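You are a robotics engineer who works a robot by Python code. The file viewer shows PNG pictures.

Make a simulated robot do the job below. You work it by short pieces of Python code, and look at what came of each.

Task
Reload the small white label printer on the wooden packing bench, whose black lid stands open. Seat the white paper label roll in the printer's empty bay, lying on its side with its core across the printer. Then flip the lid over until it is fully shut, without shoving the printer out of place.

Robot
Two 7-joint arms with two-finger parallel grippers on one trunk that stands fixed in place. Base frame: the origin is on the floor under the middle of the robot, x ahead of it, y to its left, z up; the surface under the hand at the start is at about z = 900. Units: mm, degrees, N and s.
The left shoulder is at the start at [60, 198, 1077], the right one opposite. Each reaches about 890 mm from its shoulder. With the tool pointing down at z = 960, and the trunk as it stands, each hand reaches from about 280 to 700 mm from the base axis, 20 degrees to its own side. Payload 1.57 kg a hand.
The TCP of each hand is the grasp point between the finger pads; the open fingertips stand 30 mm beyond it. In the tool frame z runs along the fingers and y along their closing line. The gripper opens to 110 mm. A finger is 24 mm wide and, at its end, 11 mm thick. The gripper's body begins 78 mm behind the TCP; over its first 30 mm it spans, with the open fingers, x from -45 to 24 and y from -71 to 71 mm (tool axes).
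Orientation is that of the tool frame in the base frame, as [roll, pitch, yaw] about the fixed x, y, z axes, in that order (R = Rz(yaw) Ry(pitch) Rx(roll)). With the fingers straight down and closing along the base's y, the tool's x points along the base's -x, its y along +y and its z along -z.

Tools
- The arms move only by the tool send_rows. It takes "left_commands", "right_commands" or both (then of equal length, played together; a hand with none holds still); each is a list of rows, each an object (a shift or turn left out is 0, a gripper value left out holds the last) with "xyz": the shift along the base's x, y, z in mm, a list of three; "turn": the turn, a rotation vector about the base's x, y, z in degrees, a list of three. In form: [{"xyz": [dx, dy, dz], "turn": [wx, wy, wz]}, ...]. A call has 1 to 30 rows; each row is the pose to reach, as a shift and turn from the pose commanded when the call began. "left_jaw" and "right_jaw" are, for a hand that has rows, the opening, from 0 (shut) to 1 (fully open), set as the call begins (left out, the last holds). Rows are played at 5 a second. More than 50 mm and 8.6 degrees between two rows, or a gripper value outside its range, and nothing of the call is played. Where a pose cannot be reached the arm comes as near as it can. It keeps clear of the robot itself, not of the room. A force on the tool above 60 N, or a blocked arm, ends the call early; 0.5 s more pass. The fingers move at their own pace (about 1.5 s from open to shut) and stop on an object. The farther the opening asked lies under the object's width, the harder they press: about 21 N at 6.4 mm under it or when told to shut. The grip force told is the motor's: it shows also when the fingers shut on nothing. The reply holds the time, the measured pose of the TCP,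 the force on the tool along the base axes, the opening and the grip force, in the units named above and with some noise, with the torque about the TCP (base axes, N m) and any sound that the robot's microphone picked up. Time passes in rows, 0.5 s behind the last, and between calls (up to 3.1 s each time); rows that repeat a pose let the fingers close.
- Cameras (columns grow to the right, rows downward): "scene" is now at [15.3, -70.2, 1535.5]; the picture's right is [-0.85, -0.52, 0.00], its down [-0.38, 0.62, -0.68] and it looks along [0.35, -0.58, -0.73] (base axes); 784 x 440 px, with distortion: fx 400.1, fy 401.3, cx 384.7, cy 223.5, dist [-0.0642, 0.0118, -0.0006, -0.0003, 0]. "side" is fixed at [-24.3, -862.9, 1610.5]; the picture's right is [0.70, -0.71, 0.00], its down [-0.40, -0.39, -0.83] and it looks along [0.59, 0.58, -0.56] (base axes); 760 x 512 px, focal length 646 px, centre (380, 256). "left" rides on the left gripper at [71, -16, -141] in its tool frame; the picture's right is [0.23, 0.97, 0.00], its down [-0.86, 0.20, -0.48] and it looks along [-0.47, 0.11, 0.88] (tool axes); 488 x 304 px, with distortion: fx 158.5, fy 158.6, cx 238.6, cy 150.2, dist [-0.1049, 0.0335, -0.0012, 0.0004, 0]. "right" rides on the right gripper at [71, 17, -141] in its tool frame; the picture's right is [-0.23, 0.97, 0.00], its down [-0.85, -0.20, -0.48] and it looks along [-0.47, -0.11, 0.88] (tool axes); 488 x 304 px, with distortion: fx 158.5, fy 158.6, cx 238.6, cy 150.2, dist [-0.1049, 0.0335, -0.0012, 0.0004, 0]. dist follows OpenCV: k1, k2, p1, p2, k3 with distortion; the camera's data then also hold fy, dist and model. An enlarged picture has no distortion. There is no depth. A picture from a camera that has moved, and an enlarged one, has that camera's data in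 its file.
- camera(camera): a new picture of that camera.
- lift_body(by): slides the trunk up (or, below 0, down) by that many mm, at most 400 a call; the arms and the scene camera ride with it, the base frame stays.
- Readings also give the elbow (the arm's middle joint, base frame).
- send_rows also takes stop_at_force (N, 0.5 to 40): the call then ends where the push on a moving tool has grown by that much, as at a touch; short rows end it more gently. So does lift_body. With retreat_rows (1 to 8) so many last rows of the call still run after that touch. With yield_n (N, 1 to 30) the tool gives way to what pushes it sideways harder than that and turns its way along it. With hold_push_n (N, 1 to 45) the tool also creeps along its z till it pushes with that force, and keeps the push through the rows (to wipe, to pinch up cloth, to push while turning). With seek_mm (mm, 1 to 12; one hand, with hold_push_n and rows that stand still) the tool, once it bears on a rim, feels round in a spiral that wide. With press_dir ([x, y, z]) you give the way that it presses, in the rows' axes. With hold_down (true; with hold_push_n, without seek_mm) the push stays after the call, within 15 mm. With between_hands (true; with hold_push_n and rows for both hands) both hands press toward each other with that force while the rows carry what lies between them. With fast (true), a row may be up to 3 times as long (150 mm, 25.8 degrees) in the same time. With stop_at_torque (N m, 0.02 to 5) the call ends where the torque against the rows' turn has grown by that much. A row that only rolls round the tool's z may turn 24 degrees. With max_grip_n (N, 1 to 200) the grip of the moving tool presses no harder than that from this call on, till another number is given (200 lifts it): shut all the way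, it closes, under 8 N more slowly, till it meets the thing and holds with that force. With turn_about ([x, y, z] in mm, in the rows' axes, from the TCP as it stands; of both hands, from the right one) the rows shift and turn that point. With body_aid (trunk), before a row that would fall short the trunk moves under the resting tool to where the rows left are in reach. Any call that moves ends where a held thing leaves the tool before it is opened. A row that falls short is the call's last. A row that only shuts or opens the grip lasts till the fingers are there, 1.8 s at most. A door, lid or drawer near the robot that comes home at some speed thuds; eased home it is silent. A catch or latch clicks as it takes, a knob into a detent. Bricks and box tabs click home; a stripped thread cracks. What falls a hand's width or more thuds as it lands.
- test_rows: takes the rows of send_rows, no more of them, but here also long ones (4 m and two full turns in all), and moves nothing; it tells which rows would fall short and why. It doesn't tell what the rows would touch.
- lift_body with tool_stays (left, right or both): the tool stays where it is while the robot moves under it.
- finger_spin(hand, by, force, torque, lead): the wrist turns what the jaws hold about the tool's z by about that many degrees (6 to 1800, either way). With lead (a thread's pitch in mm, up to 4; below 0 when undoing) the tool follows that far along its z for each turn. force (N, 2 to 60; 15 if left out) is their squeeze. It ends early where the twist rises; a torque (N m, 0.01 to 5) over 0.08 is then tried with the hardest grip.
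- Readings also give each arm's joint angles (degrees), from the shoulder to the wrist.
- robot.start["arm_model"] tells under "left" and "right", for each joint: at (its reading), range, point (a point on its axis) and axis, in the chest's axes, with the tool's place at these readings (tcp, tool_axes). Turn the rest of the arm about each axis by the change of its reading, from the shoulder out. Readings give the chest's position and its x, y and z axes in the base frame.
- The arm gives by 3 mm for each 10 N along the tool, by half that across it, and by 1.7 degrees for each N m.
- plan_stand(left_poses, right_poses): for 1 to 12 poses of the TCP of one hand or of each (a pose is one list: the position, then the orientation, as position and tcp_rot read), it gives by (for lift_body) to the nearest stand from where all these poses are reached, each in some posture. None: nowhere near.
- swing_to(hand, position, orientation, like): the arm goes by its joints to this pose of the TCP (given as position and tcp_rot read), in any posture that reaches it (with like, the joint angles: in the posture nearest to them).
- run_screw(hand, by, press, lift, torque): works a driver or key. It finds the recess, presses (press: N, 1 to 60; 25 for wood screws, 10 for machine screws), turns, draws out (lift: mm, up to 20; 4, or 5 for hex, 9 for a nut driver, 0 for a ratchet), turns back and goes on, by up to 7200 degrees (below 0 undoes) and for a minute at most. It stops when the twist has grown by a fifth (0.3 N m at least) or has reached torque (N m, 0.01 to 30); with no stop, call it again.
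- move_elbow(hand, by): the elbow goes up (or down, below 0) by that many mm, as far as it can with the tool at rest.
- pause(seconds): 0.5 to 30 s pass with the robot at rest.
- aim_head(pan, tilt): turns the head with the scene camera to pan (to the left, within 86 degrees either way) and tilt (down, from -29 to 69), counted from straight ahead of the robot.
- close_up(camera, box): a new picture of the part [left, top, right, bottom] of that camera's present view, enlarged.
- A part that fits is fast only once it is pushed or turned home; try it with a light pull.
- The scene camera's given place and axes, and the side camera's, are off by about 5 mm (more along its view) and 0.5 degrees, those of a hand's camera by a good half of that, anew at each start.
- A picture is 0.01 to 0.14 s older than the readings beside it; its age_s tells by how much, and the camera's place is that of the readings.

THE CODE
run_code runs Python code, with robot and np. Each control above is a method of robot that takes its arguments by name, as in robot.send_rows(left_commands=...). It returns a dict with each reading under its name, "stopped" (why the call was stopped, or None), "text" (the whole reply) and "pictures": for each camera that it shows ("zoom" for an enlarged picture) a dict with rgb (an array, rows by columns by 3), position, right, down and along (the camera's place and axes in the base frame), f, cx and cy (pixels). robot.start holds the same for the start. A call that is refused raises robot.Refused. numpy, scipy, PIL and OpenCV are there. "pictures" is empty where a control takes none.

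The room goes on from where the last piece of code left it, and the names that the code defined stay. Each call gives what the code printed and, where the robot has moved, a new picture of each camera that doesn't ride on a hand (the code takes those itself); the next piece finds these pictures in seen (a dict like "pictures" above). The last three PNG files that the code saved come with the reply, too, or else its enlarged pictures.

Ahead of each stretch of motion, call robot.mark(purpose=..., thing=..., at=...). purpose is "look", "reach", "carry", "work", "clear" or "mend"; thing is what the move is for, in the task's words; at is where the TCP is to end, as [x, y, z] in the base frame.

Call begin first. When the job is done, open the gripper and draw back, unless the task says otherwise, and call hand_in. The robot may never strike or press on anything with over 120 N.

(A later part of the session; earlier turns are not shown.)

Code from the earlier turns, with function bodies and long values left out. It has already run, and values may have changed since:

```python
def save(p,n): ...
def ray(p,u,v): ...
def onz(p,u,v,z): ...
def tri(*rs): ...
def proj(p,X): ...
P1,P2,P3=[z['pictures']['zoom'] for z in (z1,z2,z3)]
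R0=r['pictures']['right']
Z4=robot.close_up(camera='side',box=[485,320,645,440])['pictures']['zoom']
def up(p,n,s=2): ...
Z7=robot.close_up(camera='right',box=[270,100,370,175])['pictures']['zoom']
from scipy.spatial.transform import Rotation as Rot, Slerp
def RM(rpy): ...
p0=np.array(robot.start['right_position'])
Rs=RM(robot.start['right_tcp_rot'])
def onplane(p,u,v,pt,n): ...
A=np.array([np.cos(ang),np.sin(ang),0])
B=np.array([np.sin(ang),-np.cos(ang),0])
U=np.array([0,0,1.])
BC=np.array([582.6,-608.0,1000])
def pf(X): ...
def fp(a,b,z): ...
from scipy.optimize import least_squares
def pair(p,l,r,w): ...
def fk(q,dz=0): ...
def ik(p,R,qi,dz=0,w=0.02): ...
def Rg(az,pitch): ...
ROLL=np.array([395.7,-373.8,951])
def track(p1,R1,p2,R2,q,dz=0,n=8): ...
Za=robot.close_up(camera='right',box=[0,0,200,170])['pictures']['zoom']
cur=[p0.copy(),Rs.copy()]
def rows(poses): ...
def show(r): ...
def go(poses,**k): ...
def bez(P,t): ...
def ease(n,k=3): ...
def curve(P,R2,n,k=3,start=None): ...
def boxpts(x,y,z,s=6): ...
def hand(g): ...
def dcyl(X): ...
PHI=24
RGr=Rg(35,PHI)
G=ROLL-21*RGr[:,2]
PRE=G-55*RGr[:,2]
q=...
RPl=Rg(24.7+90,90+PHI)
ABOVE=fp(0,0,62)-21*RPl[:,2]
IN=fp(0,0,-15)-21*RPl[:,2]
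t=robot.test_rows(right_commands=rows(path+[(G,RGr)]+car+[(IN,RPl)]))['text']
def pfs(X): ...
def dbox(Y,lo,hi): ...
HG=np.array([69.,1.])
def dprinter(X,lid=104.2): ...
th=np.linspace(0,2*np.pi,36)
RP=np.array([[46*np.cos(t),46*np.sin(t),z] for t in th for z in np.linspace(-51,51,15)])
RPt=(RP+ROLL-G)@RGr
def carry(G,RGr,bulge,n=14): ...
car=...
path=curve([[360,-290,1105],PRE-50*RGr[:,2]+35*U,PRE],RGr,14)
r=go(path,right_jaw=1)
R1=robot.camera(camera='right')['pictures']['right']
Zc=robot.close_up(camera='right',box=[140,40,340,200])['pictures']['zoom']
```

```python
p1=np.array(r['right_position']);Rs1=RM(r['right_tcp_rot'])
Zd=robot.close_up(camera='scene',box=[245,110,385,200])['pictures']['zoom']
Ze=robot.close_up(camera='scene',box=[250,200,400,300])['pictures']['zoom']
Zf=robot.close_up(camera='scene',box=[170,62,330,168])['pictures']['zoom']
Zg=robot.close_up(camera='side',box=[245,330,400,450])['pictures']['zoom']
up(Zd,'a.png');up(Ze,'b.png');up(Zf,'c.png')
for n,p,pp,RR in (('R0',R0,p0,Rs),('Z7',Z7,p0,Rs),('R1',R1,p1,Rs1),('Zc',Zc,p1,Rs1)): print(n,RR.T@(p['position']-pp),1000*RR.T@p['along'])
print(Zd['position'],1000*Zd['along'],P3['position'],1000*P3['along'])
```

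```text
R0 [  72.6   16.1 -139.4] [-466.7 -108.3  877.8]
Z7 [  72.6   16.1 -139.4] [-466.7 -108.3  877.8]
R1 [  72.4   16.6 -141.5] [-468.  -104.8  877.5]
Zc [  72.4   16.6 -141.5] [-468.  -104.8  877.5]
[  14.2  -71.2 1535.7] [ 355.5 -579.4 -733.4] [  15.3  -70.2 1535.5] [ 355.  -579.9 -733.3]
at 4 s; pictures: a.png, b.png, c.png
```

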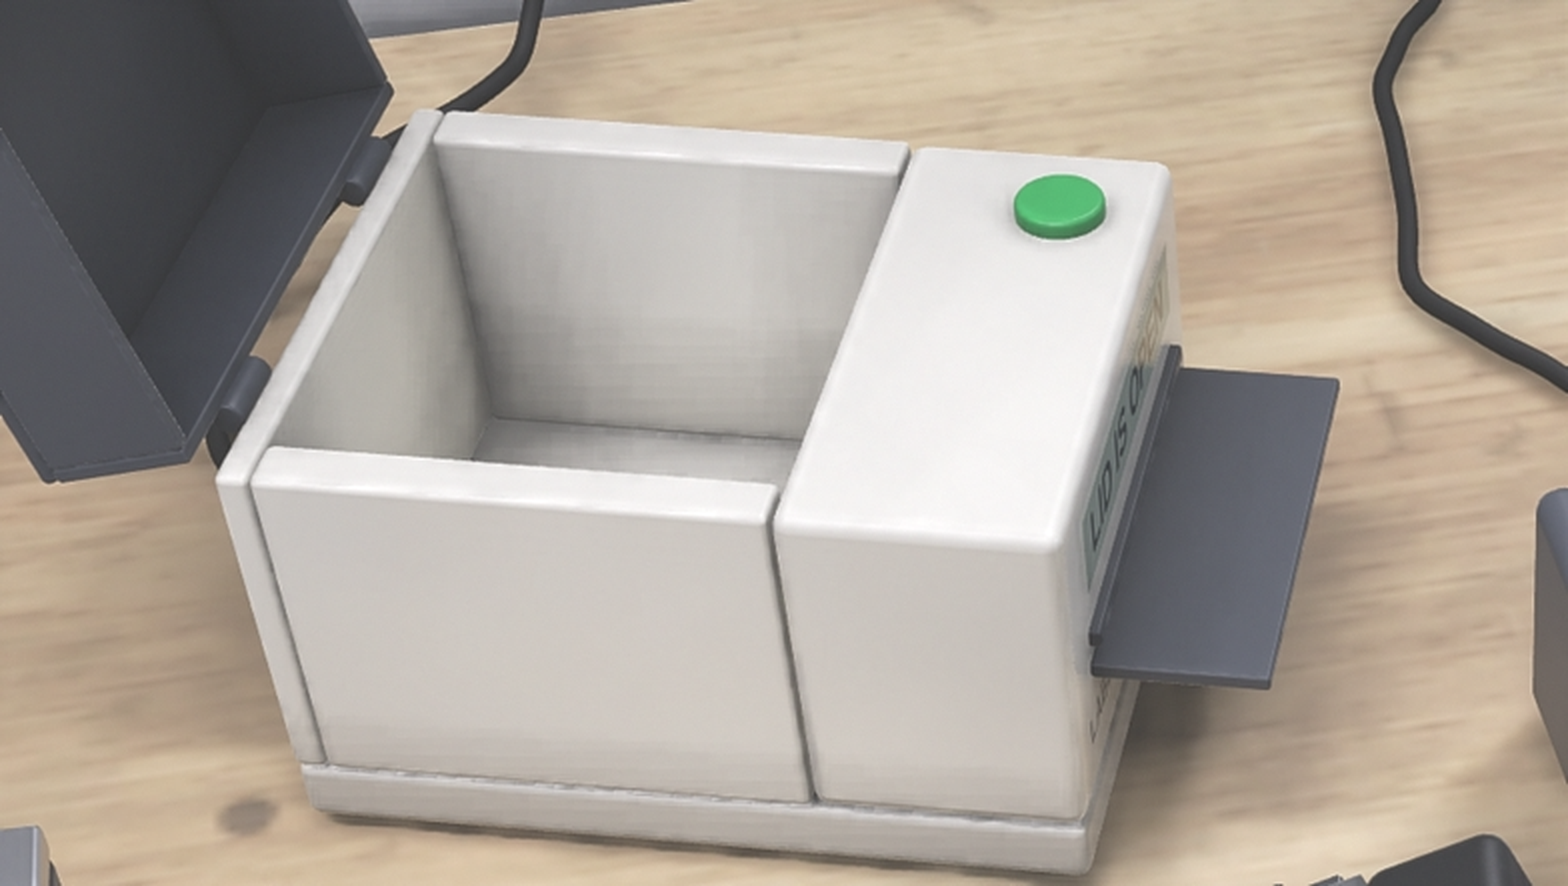

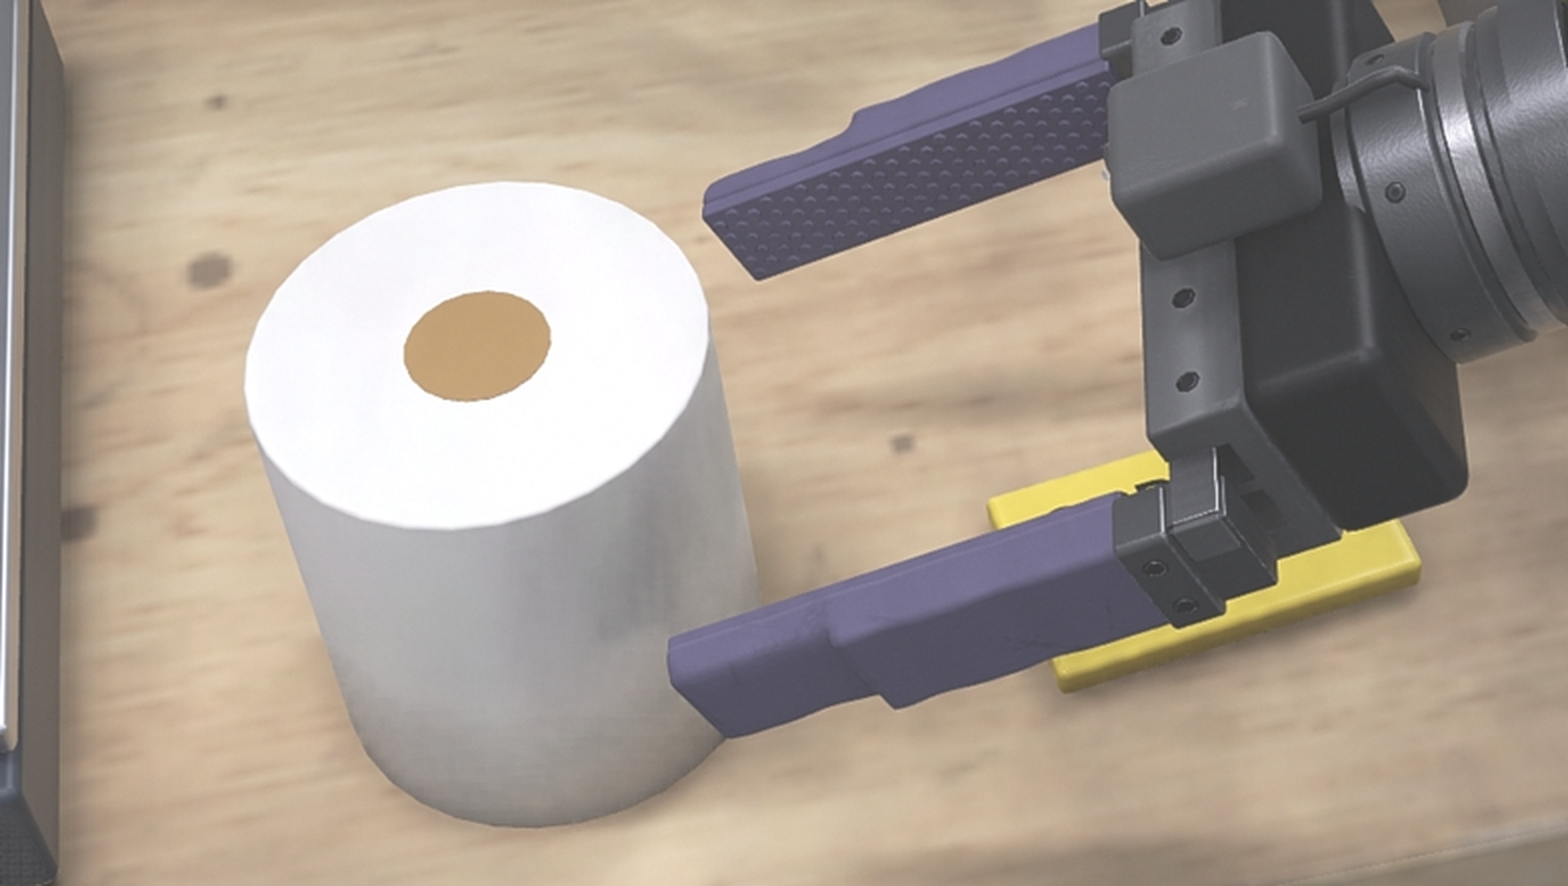

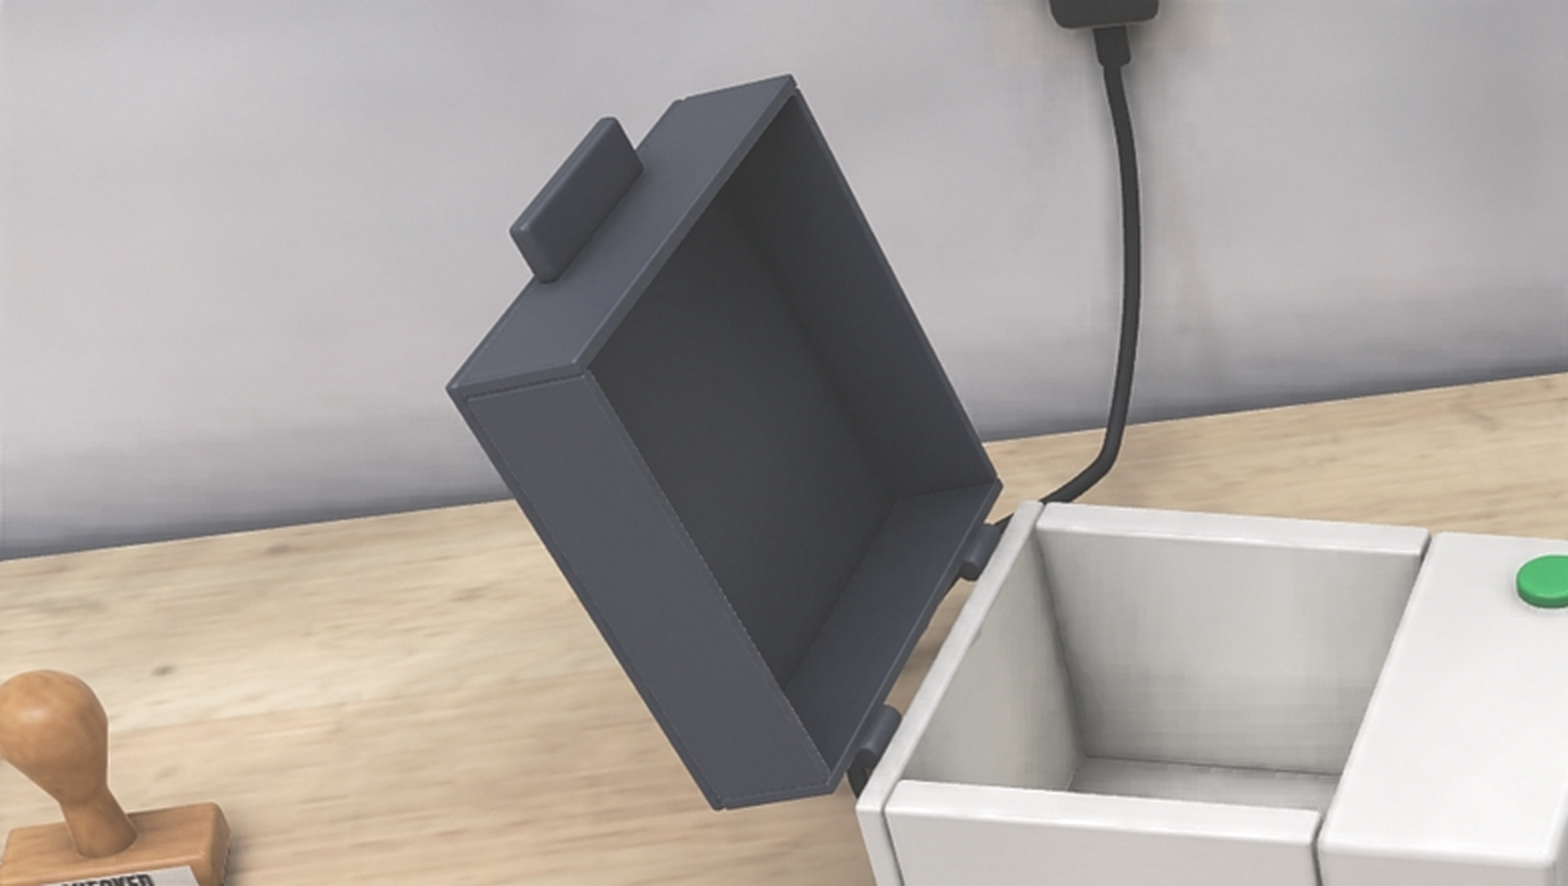

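```python
up(Zg,'a.png')
for x,y in ((-12,-55),(12,-55),(-12,55),(12,55)):
    X=p1+Rs1@np.array([x,y,30]);print(x,y,'scene',proj(Ze,X)*2,'hand',proj(Zc,X)*3,'side',proj(Zg,X)*2)
for nm,a,b in (('-12,-55',(703,214),(502,657)),('12,-55',(758,281),(466,565)),('-12,55',(669,638),(995,550))):
    X,e=tri(ray(Ze,a[0]/2,a[1]/2),ray(Zc,b[0]/3,b[1]/3));print(nm,Rs1.T@(X-p1),e)
print('knot',tri(ray(Ze,903/2,442/2),ray(Zc,322/3,236/3),ray(Za,445/3,498/3)))
sil=[(Zc,3,(508,320)),(Zc,3,(594,712)),(Zc,3,(858,245)),(Zc,3,(933,650)),(Ze,2,(262,450)),(Ze,2,(350,715)),(Ze,2,(712,330)),(Ze,2,(757,580)),(P2,1,(227,200)),(P2,1,(241,370)),(P2,1,(491,170)),(P2,1,(492,360))]
def f(x):
    o=[]
    for p,s,uv in sil:
        a,d=ray(p,uv[0]/s,uv[1]/s);n=np.cross(d,U);n/=np.linalg.norm(n);o.append(abs((np.r_[x[:2],0]-a)@n)-x[2])
    return o
s=least_squares(f,[395,-374,46]);print(s.x,s.fun)
c=s.x
def hitcyl(p,u,v):
    o,d=ray(p,u,v);oo=o[:2]-c[:2];dd=d[:2];t=min(np.roots([dd@dd,2*oo@dd,oo@oo-c[2]**2]));return o+t*d
print(hitcyl(Zc,700/3,213/3),hitcyl(Zc,770/3,709/3),hitcyl(Ze,540/2,828/2),hitcyl(Ze,470/2,529/2))
print(tri(ray(Ze,477/2,346/2),ray(P2,357,153)))
```

```text
-12 -55 scene [701.4 202.1] hand [500.6 658.7] side [1199.6  558.6]
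12 -55 scene [759.  268.3] hand [462.  565.4] side [1189.7  704.9]
-12 55 scene [666.9 619.1] hand [981.3 557.5] side [506.3 473. ]
12 55 scene [731.4 682.4] hand [971.  451.5] side [500.1 617.2]
-12,-55 [-10.9 -53.6  29.9] [0.9, 0.9]
12,-55 [ 12.5 -53.2  30.2] [1.1, 1.1]
-12,55 [-10.7  58.3  30.1] [0.3, 0.3]
knot (array([ 329.7, -466.4,  939.9]), [32.0, 22.9, 36.3])
[ 396.2 -373.8   45.7] [-0.8 -0.3  1.   0.  -0.6  0.2  0.4 -0.2 -0.6 -0.2  0.7  0.5]
[ 353.6 -390.4  898.9] [ 356.6 -396.7 1004.1] [ 369.9 -336.4  897.3] [ 367.3 -338.4 1000.4]
(array([ 396.3, -373.9, 1001.5]), [0.5, 0.5])
at 4 s; pictures: a.png
```

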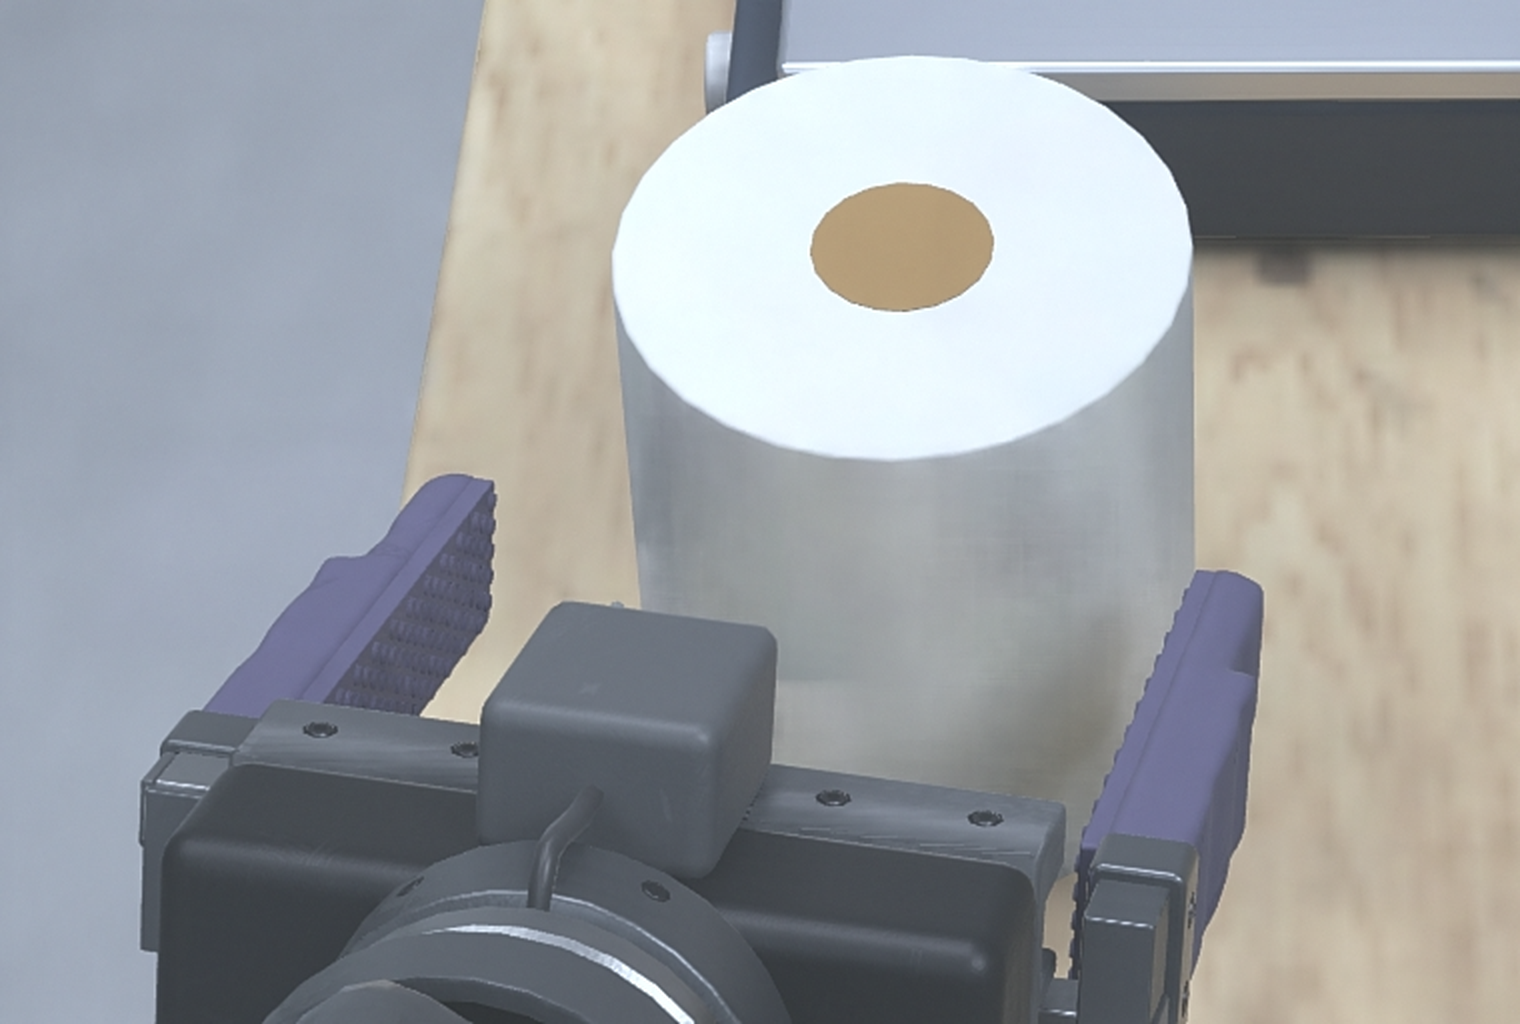

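```python
ROLL=np.array([396.2,-373.8,951.])-1.2*RGr[:,1]
G=ROLL-20.5*RGr[:,2]
robot.mark(purpose='reach',thing='white paper label roll',at=G.tolist())
r=go(curve([G],RGr,4,2))
r=go([(G,RGr)],right_jaw=0)
R2=robot.camera(camera='right')['pictures']['right']
Zh=robot.close_up(camera='right',box=[140,40,340,200])['pictures']['zoom'];up(Zh,'a.png',3)
Zi=robot.close_up(camera='scene',box=[240,205,380,300])['pictures']['zoom'];up(Zi,'b.png')
```

```text
{'stopped': None, 'time_s': 5.2, 'right_position': [378.9, -385.0, 959.2], 'right_tcp_rot': [180.0, 66.1, -144.8], 'right_ft_force': [0.3, 0.5, 0.6], 'right_torque': [-0.02, 0.02, -0.06], 'right_finger_gap': 110.2, 'right_grip_force': 0.0, 'right_joint angles': [-39.7, -39.2, -91.9, 129.0, 24.2, 41.9, -118.9], 'right_elbow': [-65.5, -424.6, 1245.9], "right joints allow a turn about the tool's z of": [320.0, -110.0], 'trunk travel left (down, up)': [-525.0, 65.0], 'chest position': [1.8, -0.8, 1076.3]}
{'stopped': None, 'time_s': 6.4, 'right_position': [379.0, -385.4, 959.6], 'right_tcp_rot': [179.7, 66.0, -145.1], 'right_ft_force': [-1.6, 0.0, 2.9], 'right_mean force': [-0.13, -0.3, 1.94], 'right_torque': [-0.02, -0.01, -0.01], 'right_finger_gap': 91.7, 'right_grip_force': 20.8, 'right_joint angles': [-39.9, -39.1, -92.0, 128.8, 24.2, 42.0, -118.6], 'right_elbow': [-66.7, -425.0, 1244.0], "right joints allow a turn about the tool's z of": [320.0, -110.0], 'trunk travel left (down, up)': [-525.0, 65.0], 'chest position': [1.4, -0.6, 1076.3]}
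at 6 s; pictures: scene, side, a.png, b.png
```

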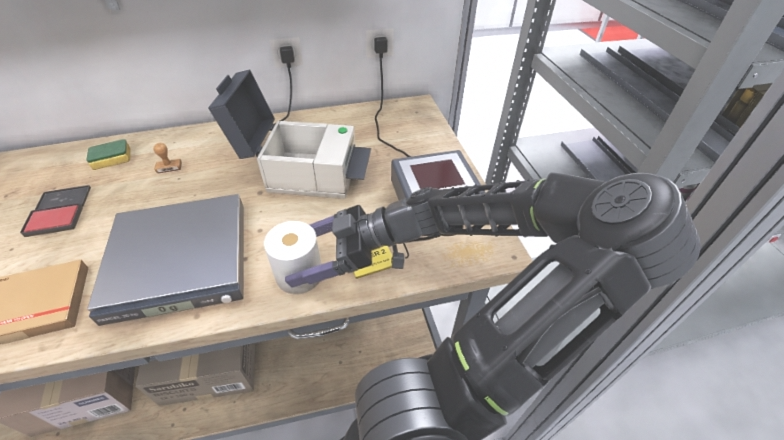

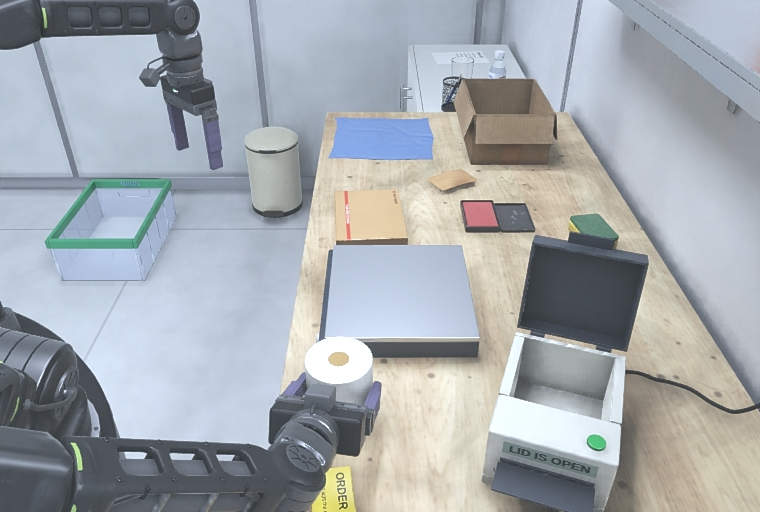

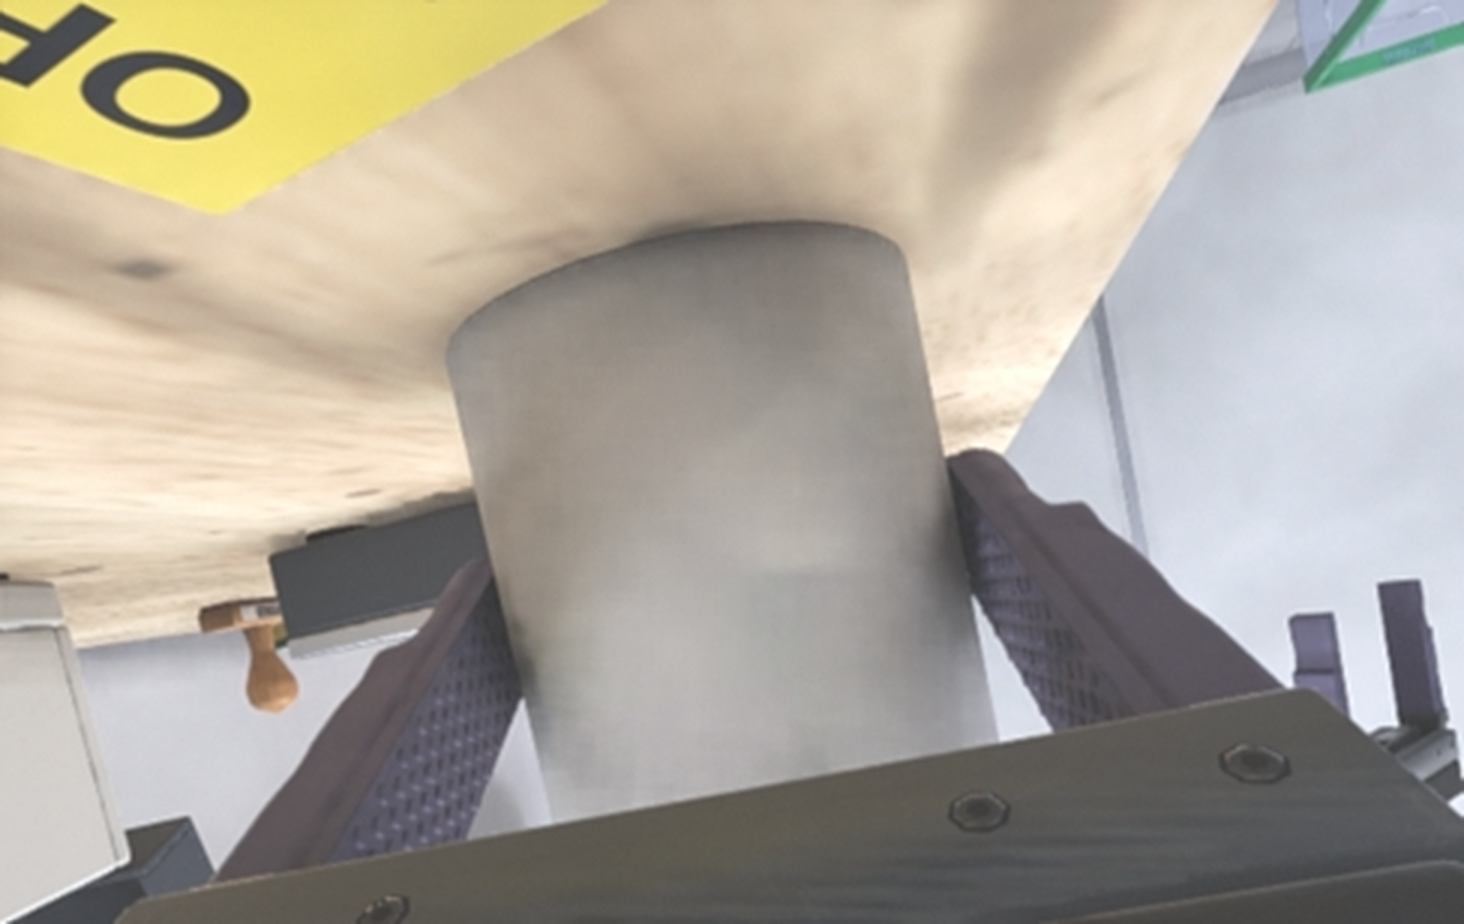

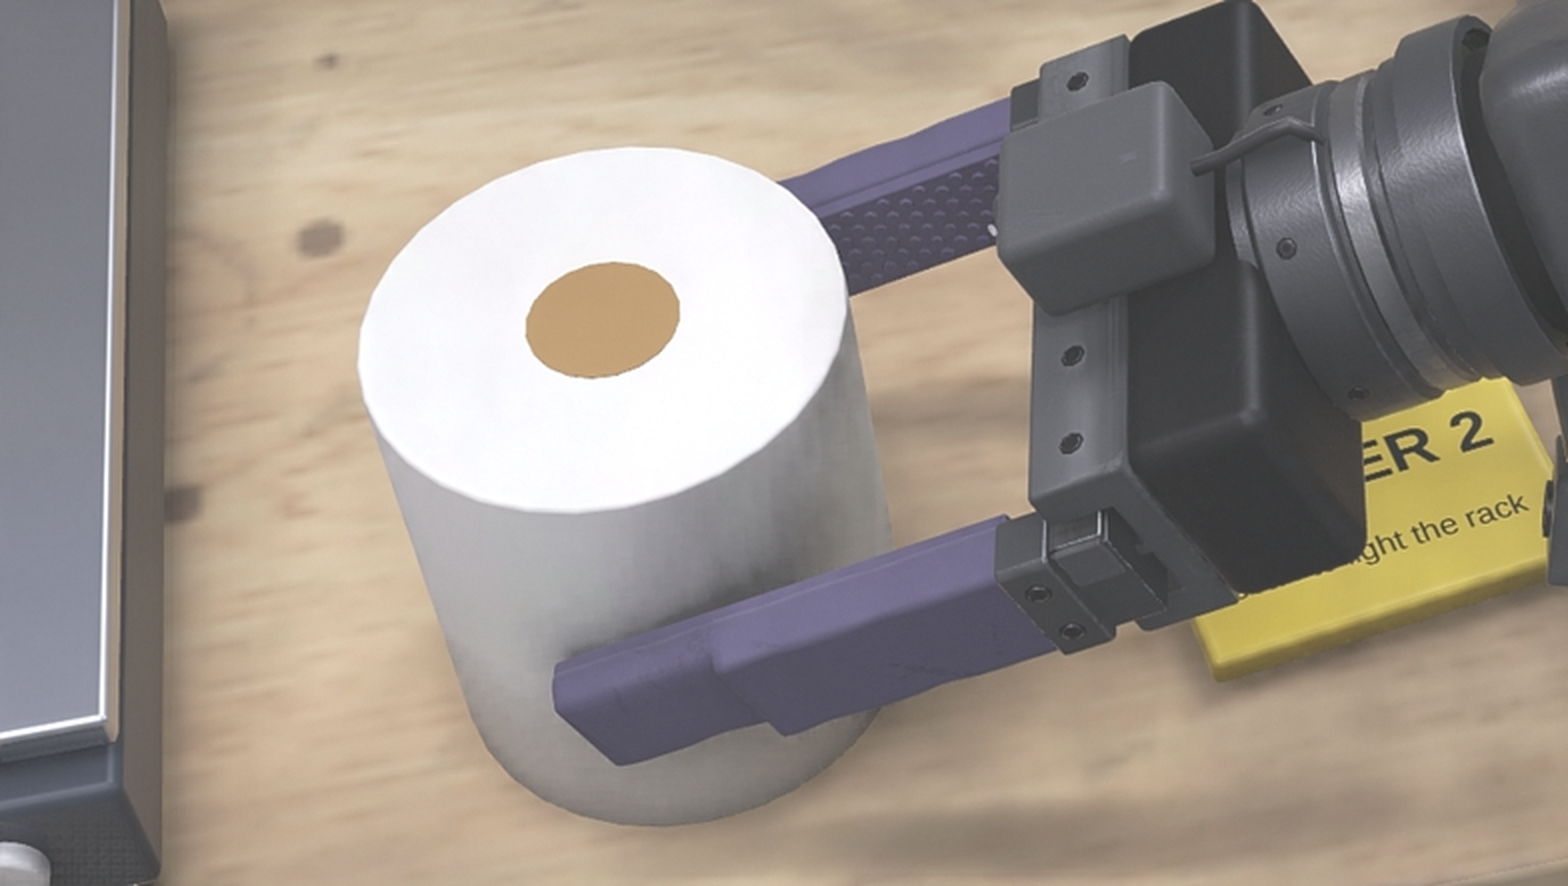

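```python
for n,a,b in (('RLin',(412,150),(266,448)),('RRin',(1187,328),(434,143)),('FLin',(287,640),(779,487)),('FRin',(1145,864),(901,175))):
    X,e=tri(ray(Z4,a[0]/2,a[1]/2),ray(Zd,b[0]/2,b[1]/2));print(n,pf(X),e,pf(onz(Zd,b[0]/2,b[1]/2,1000)))
ABOVE=fp(0,0,56)-21*RPl[:,2]
def carry(bulge,n=15):
    c=curve([G+150*U,ABOVE+42*U-70*B,ABOVE],RPl,n)
    return [(p,Rot.from_rotvec(-A*np.radians(bulge)*np.sin(np.pi*min(t,1)**1.5)).as_matrix()@R) for (p,R),t in zip(c,ease(n))]
car=carry(10)
print([float(dprinter(RPt@R.T+p)[0]) for p,R in car],[float(dprinter(hand(92)@R.T+p)[1]) for p,R in car])
t=robot.test_rows(right_commands=rows(car))['text'];print(t)
if t.startswith('every'):
    robot.mark(purpose='carry',thing='white paper label roll',at=IN.tolist())
    r=go(car)
    Zj=robot.close_up(camera='right',box=[120,20,360,200])['pictures']['zoom'];up(Zj,'a.png',3)
    Zk=robot.close_up(camera='scene',box=[220,80,380,190])['pictures']['zoom'];up(Zk,'b.png')
    Zl=robot.close_up(camera='side',box=[470,260,680,440])['pictures']['zoom'];up(Zl,'c.png')
```

```text
RLin [ 58.5 -61.8  -0.6] [0.5, 0.5] [ 57.5 -63.1   0. ]
RRin [58.1 61.4 -1.5] [0.7, 0.7] [56.3 58.3  0. ]
FLin [-58.2 -61.6  -0.4] [0.9, 0.9] [-59.2 -63.1   0. ]
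FRin [-58.3  61.8  -1.7] [0.6, 0.6] [-59.6  58.4   0. ]
[166.8, 160.0, 144.7, 124.2, 102.2, 84.3, 67.7, 47.6, 25.2, 19.2, 26.8, 26.8, 20.4, 14.4, 14.6] [202.1, 196.6, 187.0, 172.0, 154.6, 133.9, 111.2, 88.5, 67.3, 48.0, 37.2, 29.8, 24.5, 22.4, 21.9]
every row is in reach
Traceback (most recent call last):
  File "code16", line 13, in <module>
    r=go(car)
  File "code9", line 12, in go
    r=robot.send_rows(right_commands=rows(poses),**k);show(r)
Refused: row 3 steps farther than a row can; nothing moved
at 6 s; pictures: scene, side
```

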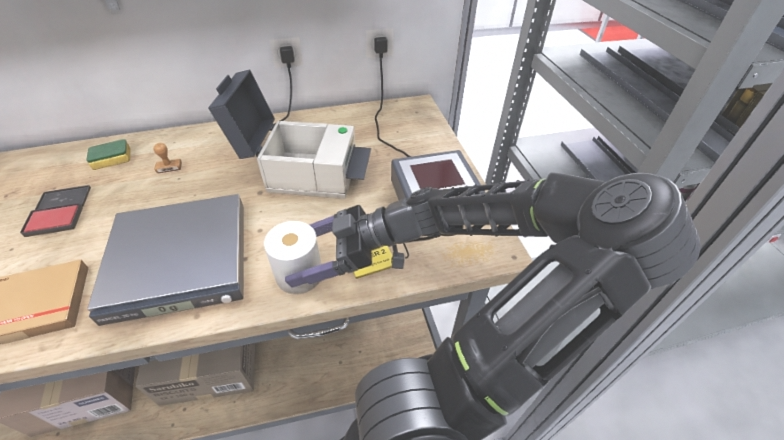

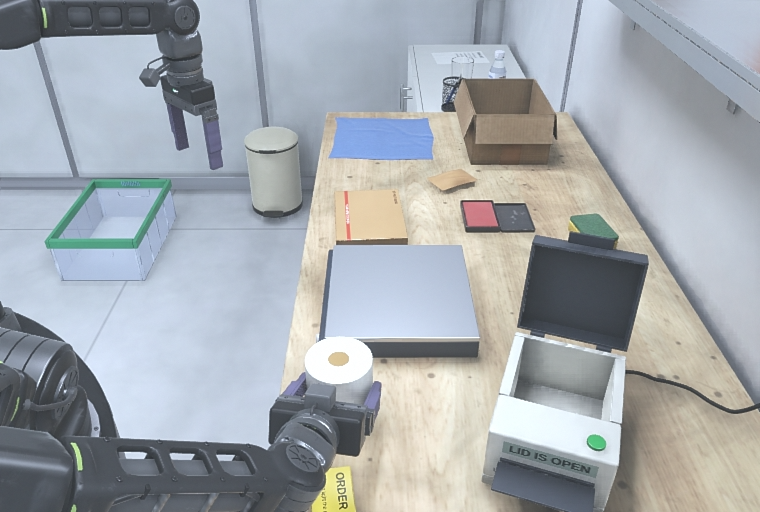

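```python
def steps(ps):
    ps=[tuple(cur)]+ps;return max(np.linalg.norm(b[0]-a[0]) for a,b in zip(ps,ps[1:])),max(np.degrees(Rot.from_matrix(b[1]@a[1].T).magnitude()) for a,b in zip(ps,ps[1:]))
car=carry(10,19);print(steps(car))
robot.mark(purpose='carry',thing='white paper label roll',at=IN.tolist())
r=go(car)
Zj=robot.close_up(camera='right',box=[120,20,360,200])['pictures']['zoom'];up(Zj,'a.png',3)
Zk=robot.close_up(camera='scene',box=[220,80,380,190])['pictures']['zoom'];up(Zk,'b.png')
Zl=robot.close_up(camera='side',box=[470,260,680,440])['pictures']['zoom'];up(Zl,'c.png')
```

```text
(np.float64(23.515052754371382), np.float64(7.637850134844276))
{'stopped': None, 'time_s': 11.4, 'right_position': [576.7, -602.2, 1075.4], 'right_tcp_rot': [-179.8, -23.6, -65.5], 'right_ft_force': [-0.4, -0.6, -4.9], 'right_torque': [0.0, 0.0, 0.01], 'right_finger_gap': 91.7, 'right_grip_force': 21.3, 'right_joint angles': [-0.5, 39.1, -53.2, 51.7, 5.1, 66.2, -152.5], 'right_elbow': [270.5, -302.8, 1279.0], "right joints allow a turn about the tool's z of": [340.0, -20.0], 'trunk travel left (down, up)': [-525.0, 65.0], 'chest position': [2.5, -0.4, 1075.4]}
at 11 s; pictures: scene, side, a.png, b.png, c.png
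```

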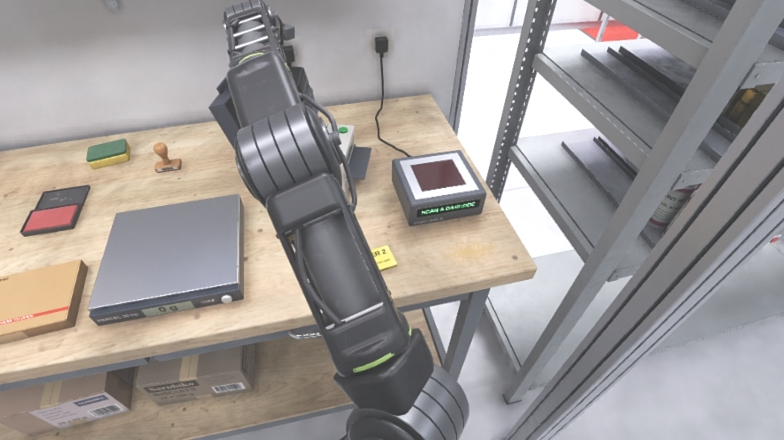

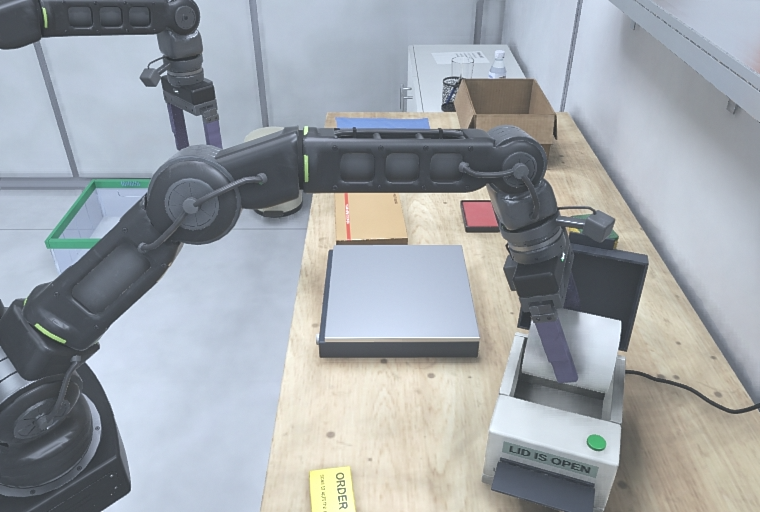

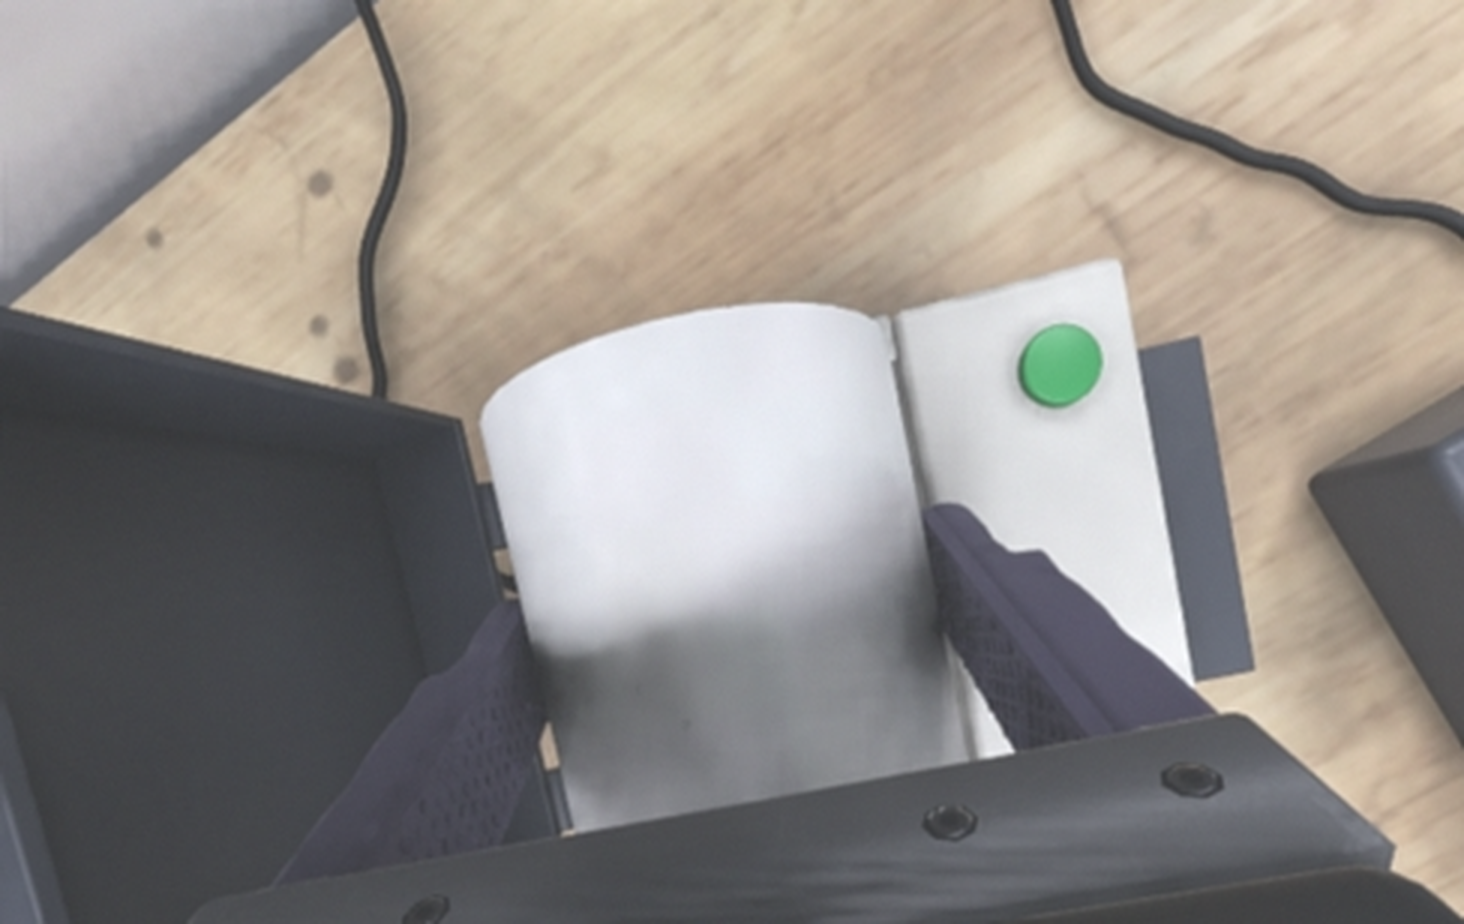

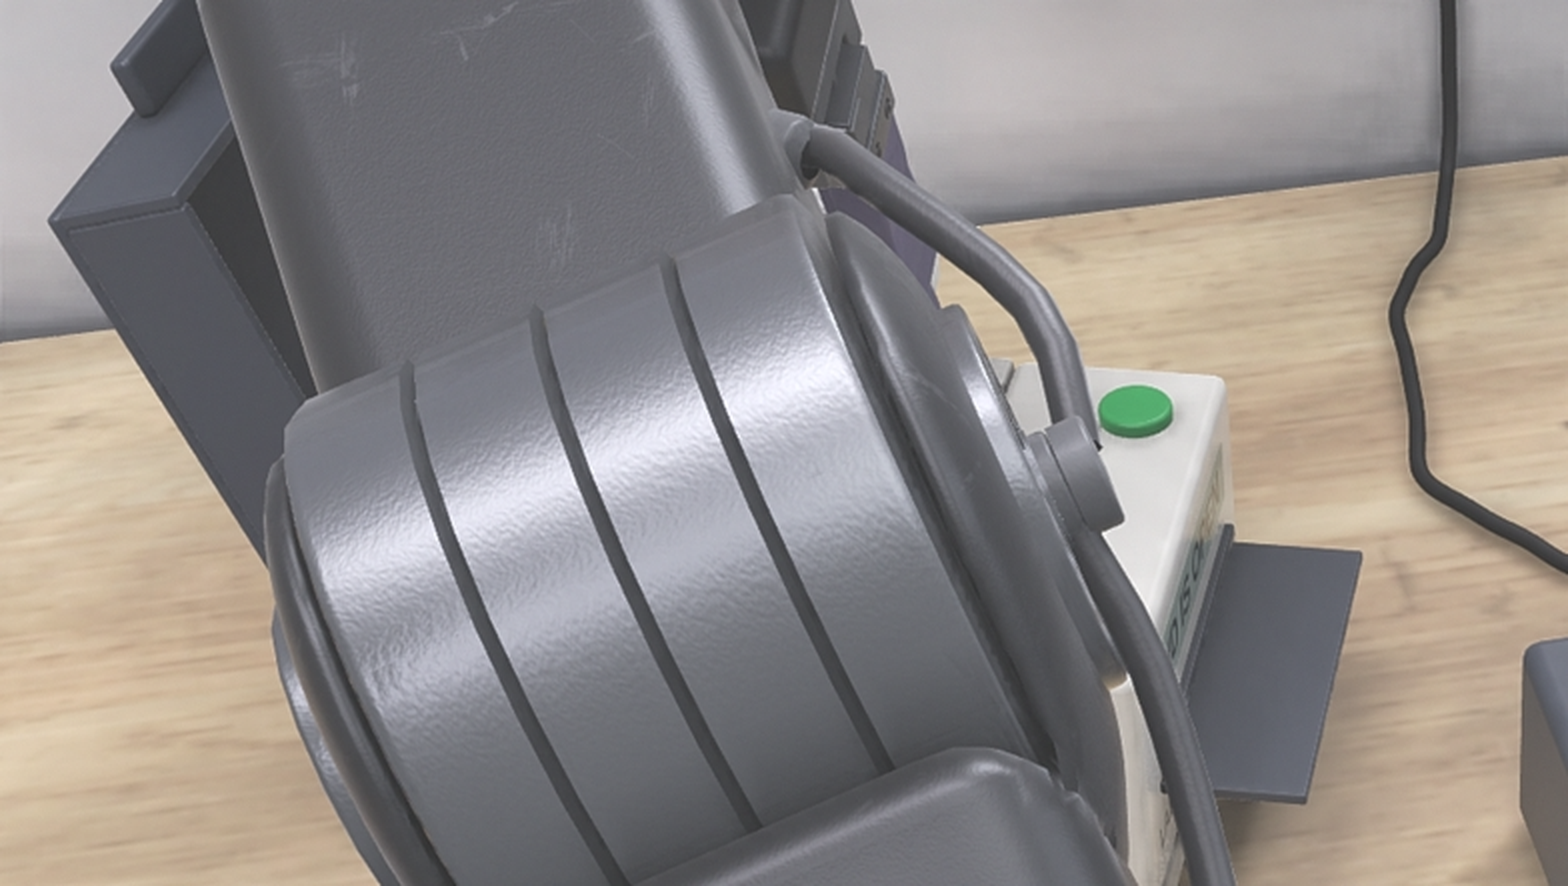

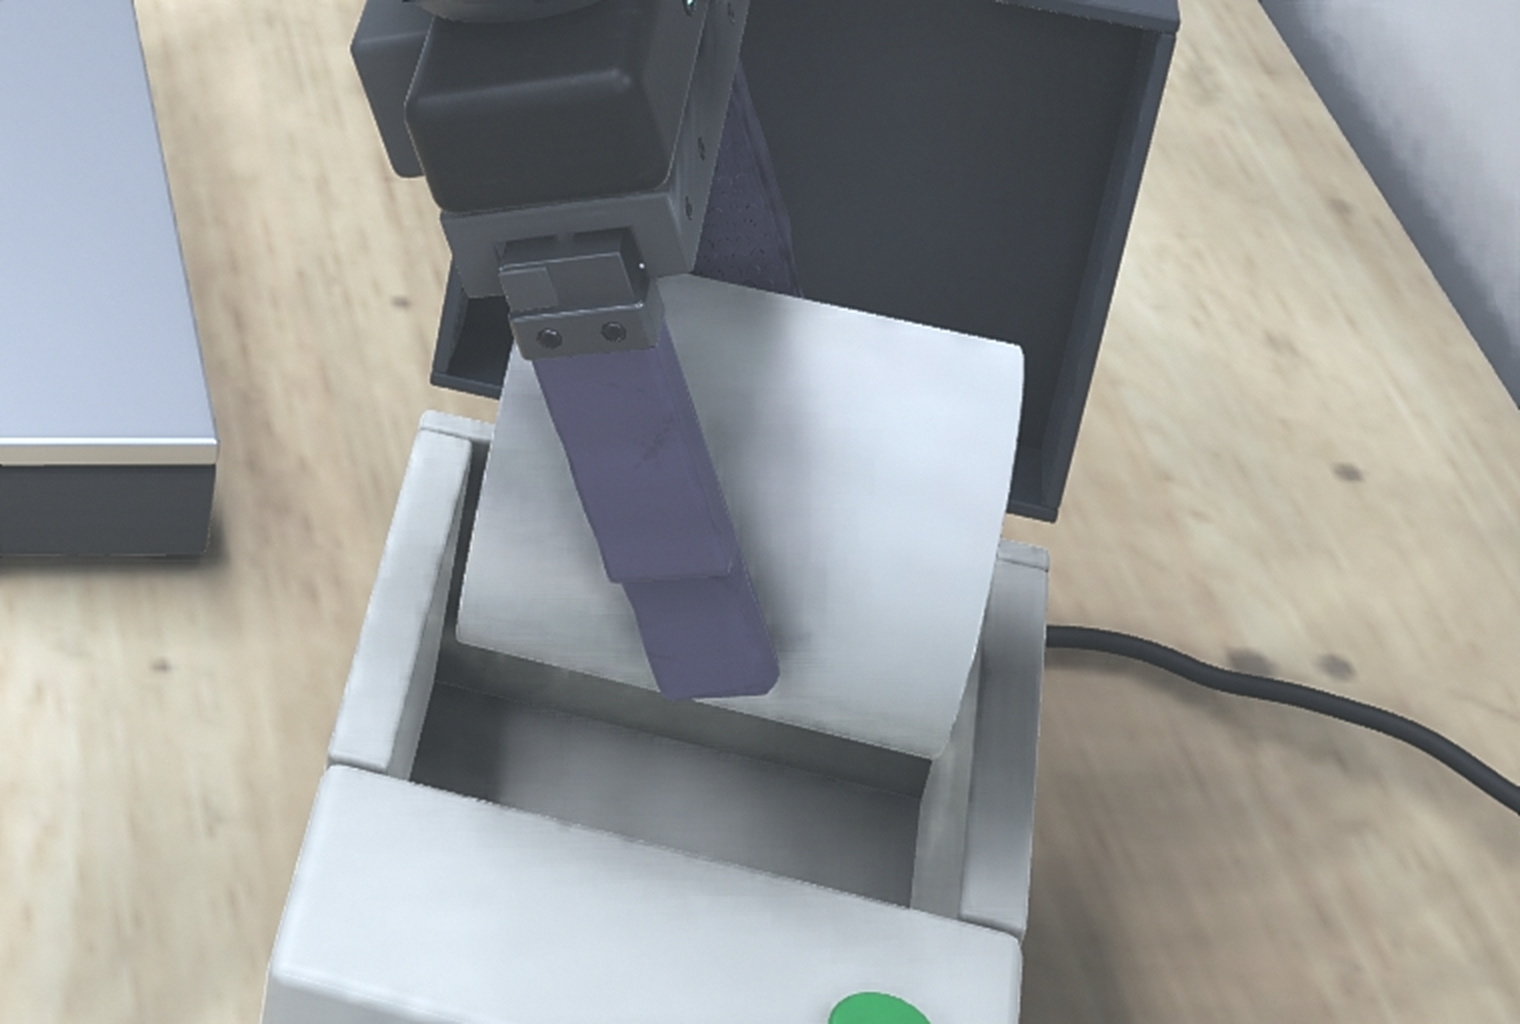

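```python
p2=np.array(r['right_position']);Rs2=RM(r['right_tcp_rot'])
print('meas tcp',pf(p2),'cmd',pf(cur[0]),'tip centre',pf(p2+21*Rs2[:,2]))
Cs=[(RR.T@np.c_[p['right'],p['down'],p['along']],RR.T@(p['position']-pp)) for p,pp,RR in ((R0,p0,Rs),(R1,p1,Rs1),(Zj,p2,Rs2))]
CR=Rot.from_matrix([c[0] for c in Cs]).mean().as_matrix();CT=np.array([71,17,-141.]);print([c[1] for c in Cs])
def cam(p,x,pp=np.zeros(3),RR=np.eye(3)):
    Rc=RR@Rot.from_rotvec(np.radians(x[3:6])).as_matrix()@CR;d=dict(p);d.update(position=pp+RR@(CT+x[:3]),right=Rc[:,0],down=Rc[:,1],along=Rc[:,2]);return d
def f(x):
    o=[]
    a=cam(Zc,x);b=cam(R1,x)
    for (X,Y),uv in (((12,-1),(466,565)),((12,1),(990,447)),((-12,-1),(502,657)),((-12,1),(995,550))): o+=list((proj(a,[X,Y*(55+x[10]),30])*3-uv)/2)
    for Y,uv in ((-x[8],(421,614)),(-x[7],(530,599)),(x[7],(854,543)),(x[8],(999,515))): o+=list((proj(b,[x[6],Y,x[9]])*3-uv)/2)
    for Y,uv in ((x[7],(978,811)),(x[8],(1254,763))): o+=list((proj(a,[x[6],Y,x[9]])*3-uv)/2)
    return np.r_[o,x[:3]/2.5,x[3:6]/0.3]
s=least_squares(f,[0,0,0,0,0,0,20,28,50,-85,0.5]);XC=s.x;print(np.round(XC,2).tolist(),s.fun)
cj=cam(Zj,XC,p2,Rs2)
for n,uv,z in (('button',(1062,364),1004),('front edge far',(897,316),999),('front edge mid',(925,480),999),('front edge near',(972,750),999),('front corner',(1121,259),999),('front outer',(1194,680),998),('lid rim',(461,420),1005),('lid rim2',(557,830),1005)):
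    print(n,pf(onz(cj,uv[0]/3,uv[1]/3,z)),pf(onz(Zj,uv[0]/3,uv[1]/3,z)))
print('button by fixed cams',pf(tri(ray(P1,473,388),ray(Zd,1060/2,201/2))[0]))
# finger by side cam
for uv in ((672,699),(768,692),(611,582),(730,574)): print(pf(onplane(Zl,uv[0]/2,uv[1]/2,p2+Rs2[:,1]*(55 if uv[1]>600 else 61),Rs2[:,1])))
for X in ((-12,55,30),(12,55,30),(-12,61,-3),(12,61,-3)): print(pf(p2+Rs2@X))
for uv in ((457,638),(942,757),(1022,348)):
    o,d=ray(Zl,uv[0]/2,uv[1]/2);X,e=tri((o,d),(p2+21*Rs2[:,2],B));print('roll end',pf(X),e)
Zm=robot.close_up(camera='right',box=[255,65,345,175])['pictures']['zoom'];up(Zm,'a.png',3)
```

```text
meas tcp [-2.9 -7.7 75.4] cmd [ 0.  -8.5 75.2] tip centre [-2.9  0.7 56.2]
[array([  72.6,   16.1, -139.4]), array([  72.4,   16.6, -141.5]), array([  71.5,   15.2, -139.7])]
[1.44, -1.0, -1.79, 0.22, -0.01, 0.1, 24.86, 25.27, 46.07, -89.93, 1.86] [-0.7 -0.8 -1.  -0.2  0.4 -0.4  1.2  1.4 -0.5  0.9  0.6  0.1  0.4  0.4
 -0.2  0.2  0.  -0.2 -0.2 -0.5  0.6 -0.4 -0.7  0.7 -0.   0.3]
button [-105.9   50.2    4. ] [-104.6   50.3    4. ]
front edge far [-64.4  76.1  -1. ] [-63.6  75.8  -1. ]
front edge mid [-63.4  27.5  -1. ] [-62.7  27.9  -1. ]
front edge near [-62.  -56.2  -1. ] [-61.4 -54.8  -1. ]
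front corner [-128.5   76.    -1. ] [-127.    75.9   -1. ]
front outer [-129.6  -48.    -2. ] [-128.2  -46.6   -2. ]
lid rim [71.  76.4  5. ] [69.9 75.8  5. ]
lid rim2 [ 71.4 -55.5   5. ] [ 70.1 -54.1   5. ]
button by fixed cams [-100.6   47.6    3.7]
[-57.8  -5.2  41.2]
[-57.9  13.3  49.7]
[-63.9 -22.2  75.3]
[-64.    0.4  84.9]
[-57.8  -6.8  42.9]
[-57.9  15.2  52.5]
[-63.9 -20.1  73.1]
[-64.    1.9  82.8]
roll end [-18.9 -52.4  39.2] [23.3, 23.3]
roll end [-19.1  52.5  39. ] [23.6, 23.6]
roll end [10.2 52.6 73.3] [21.6, 21.6]
at 11 s; pictures: a.png
```

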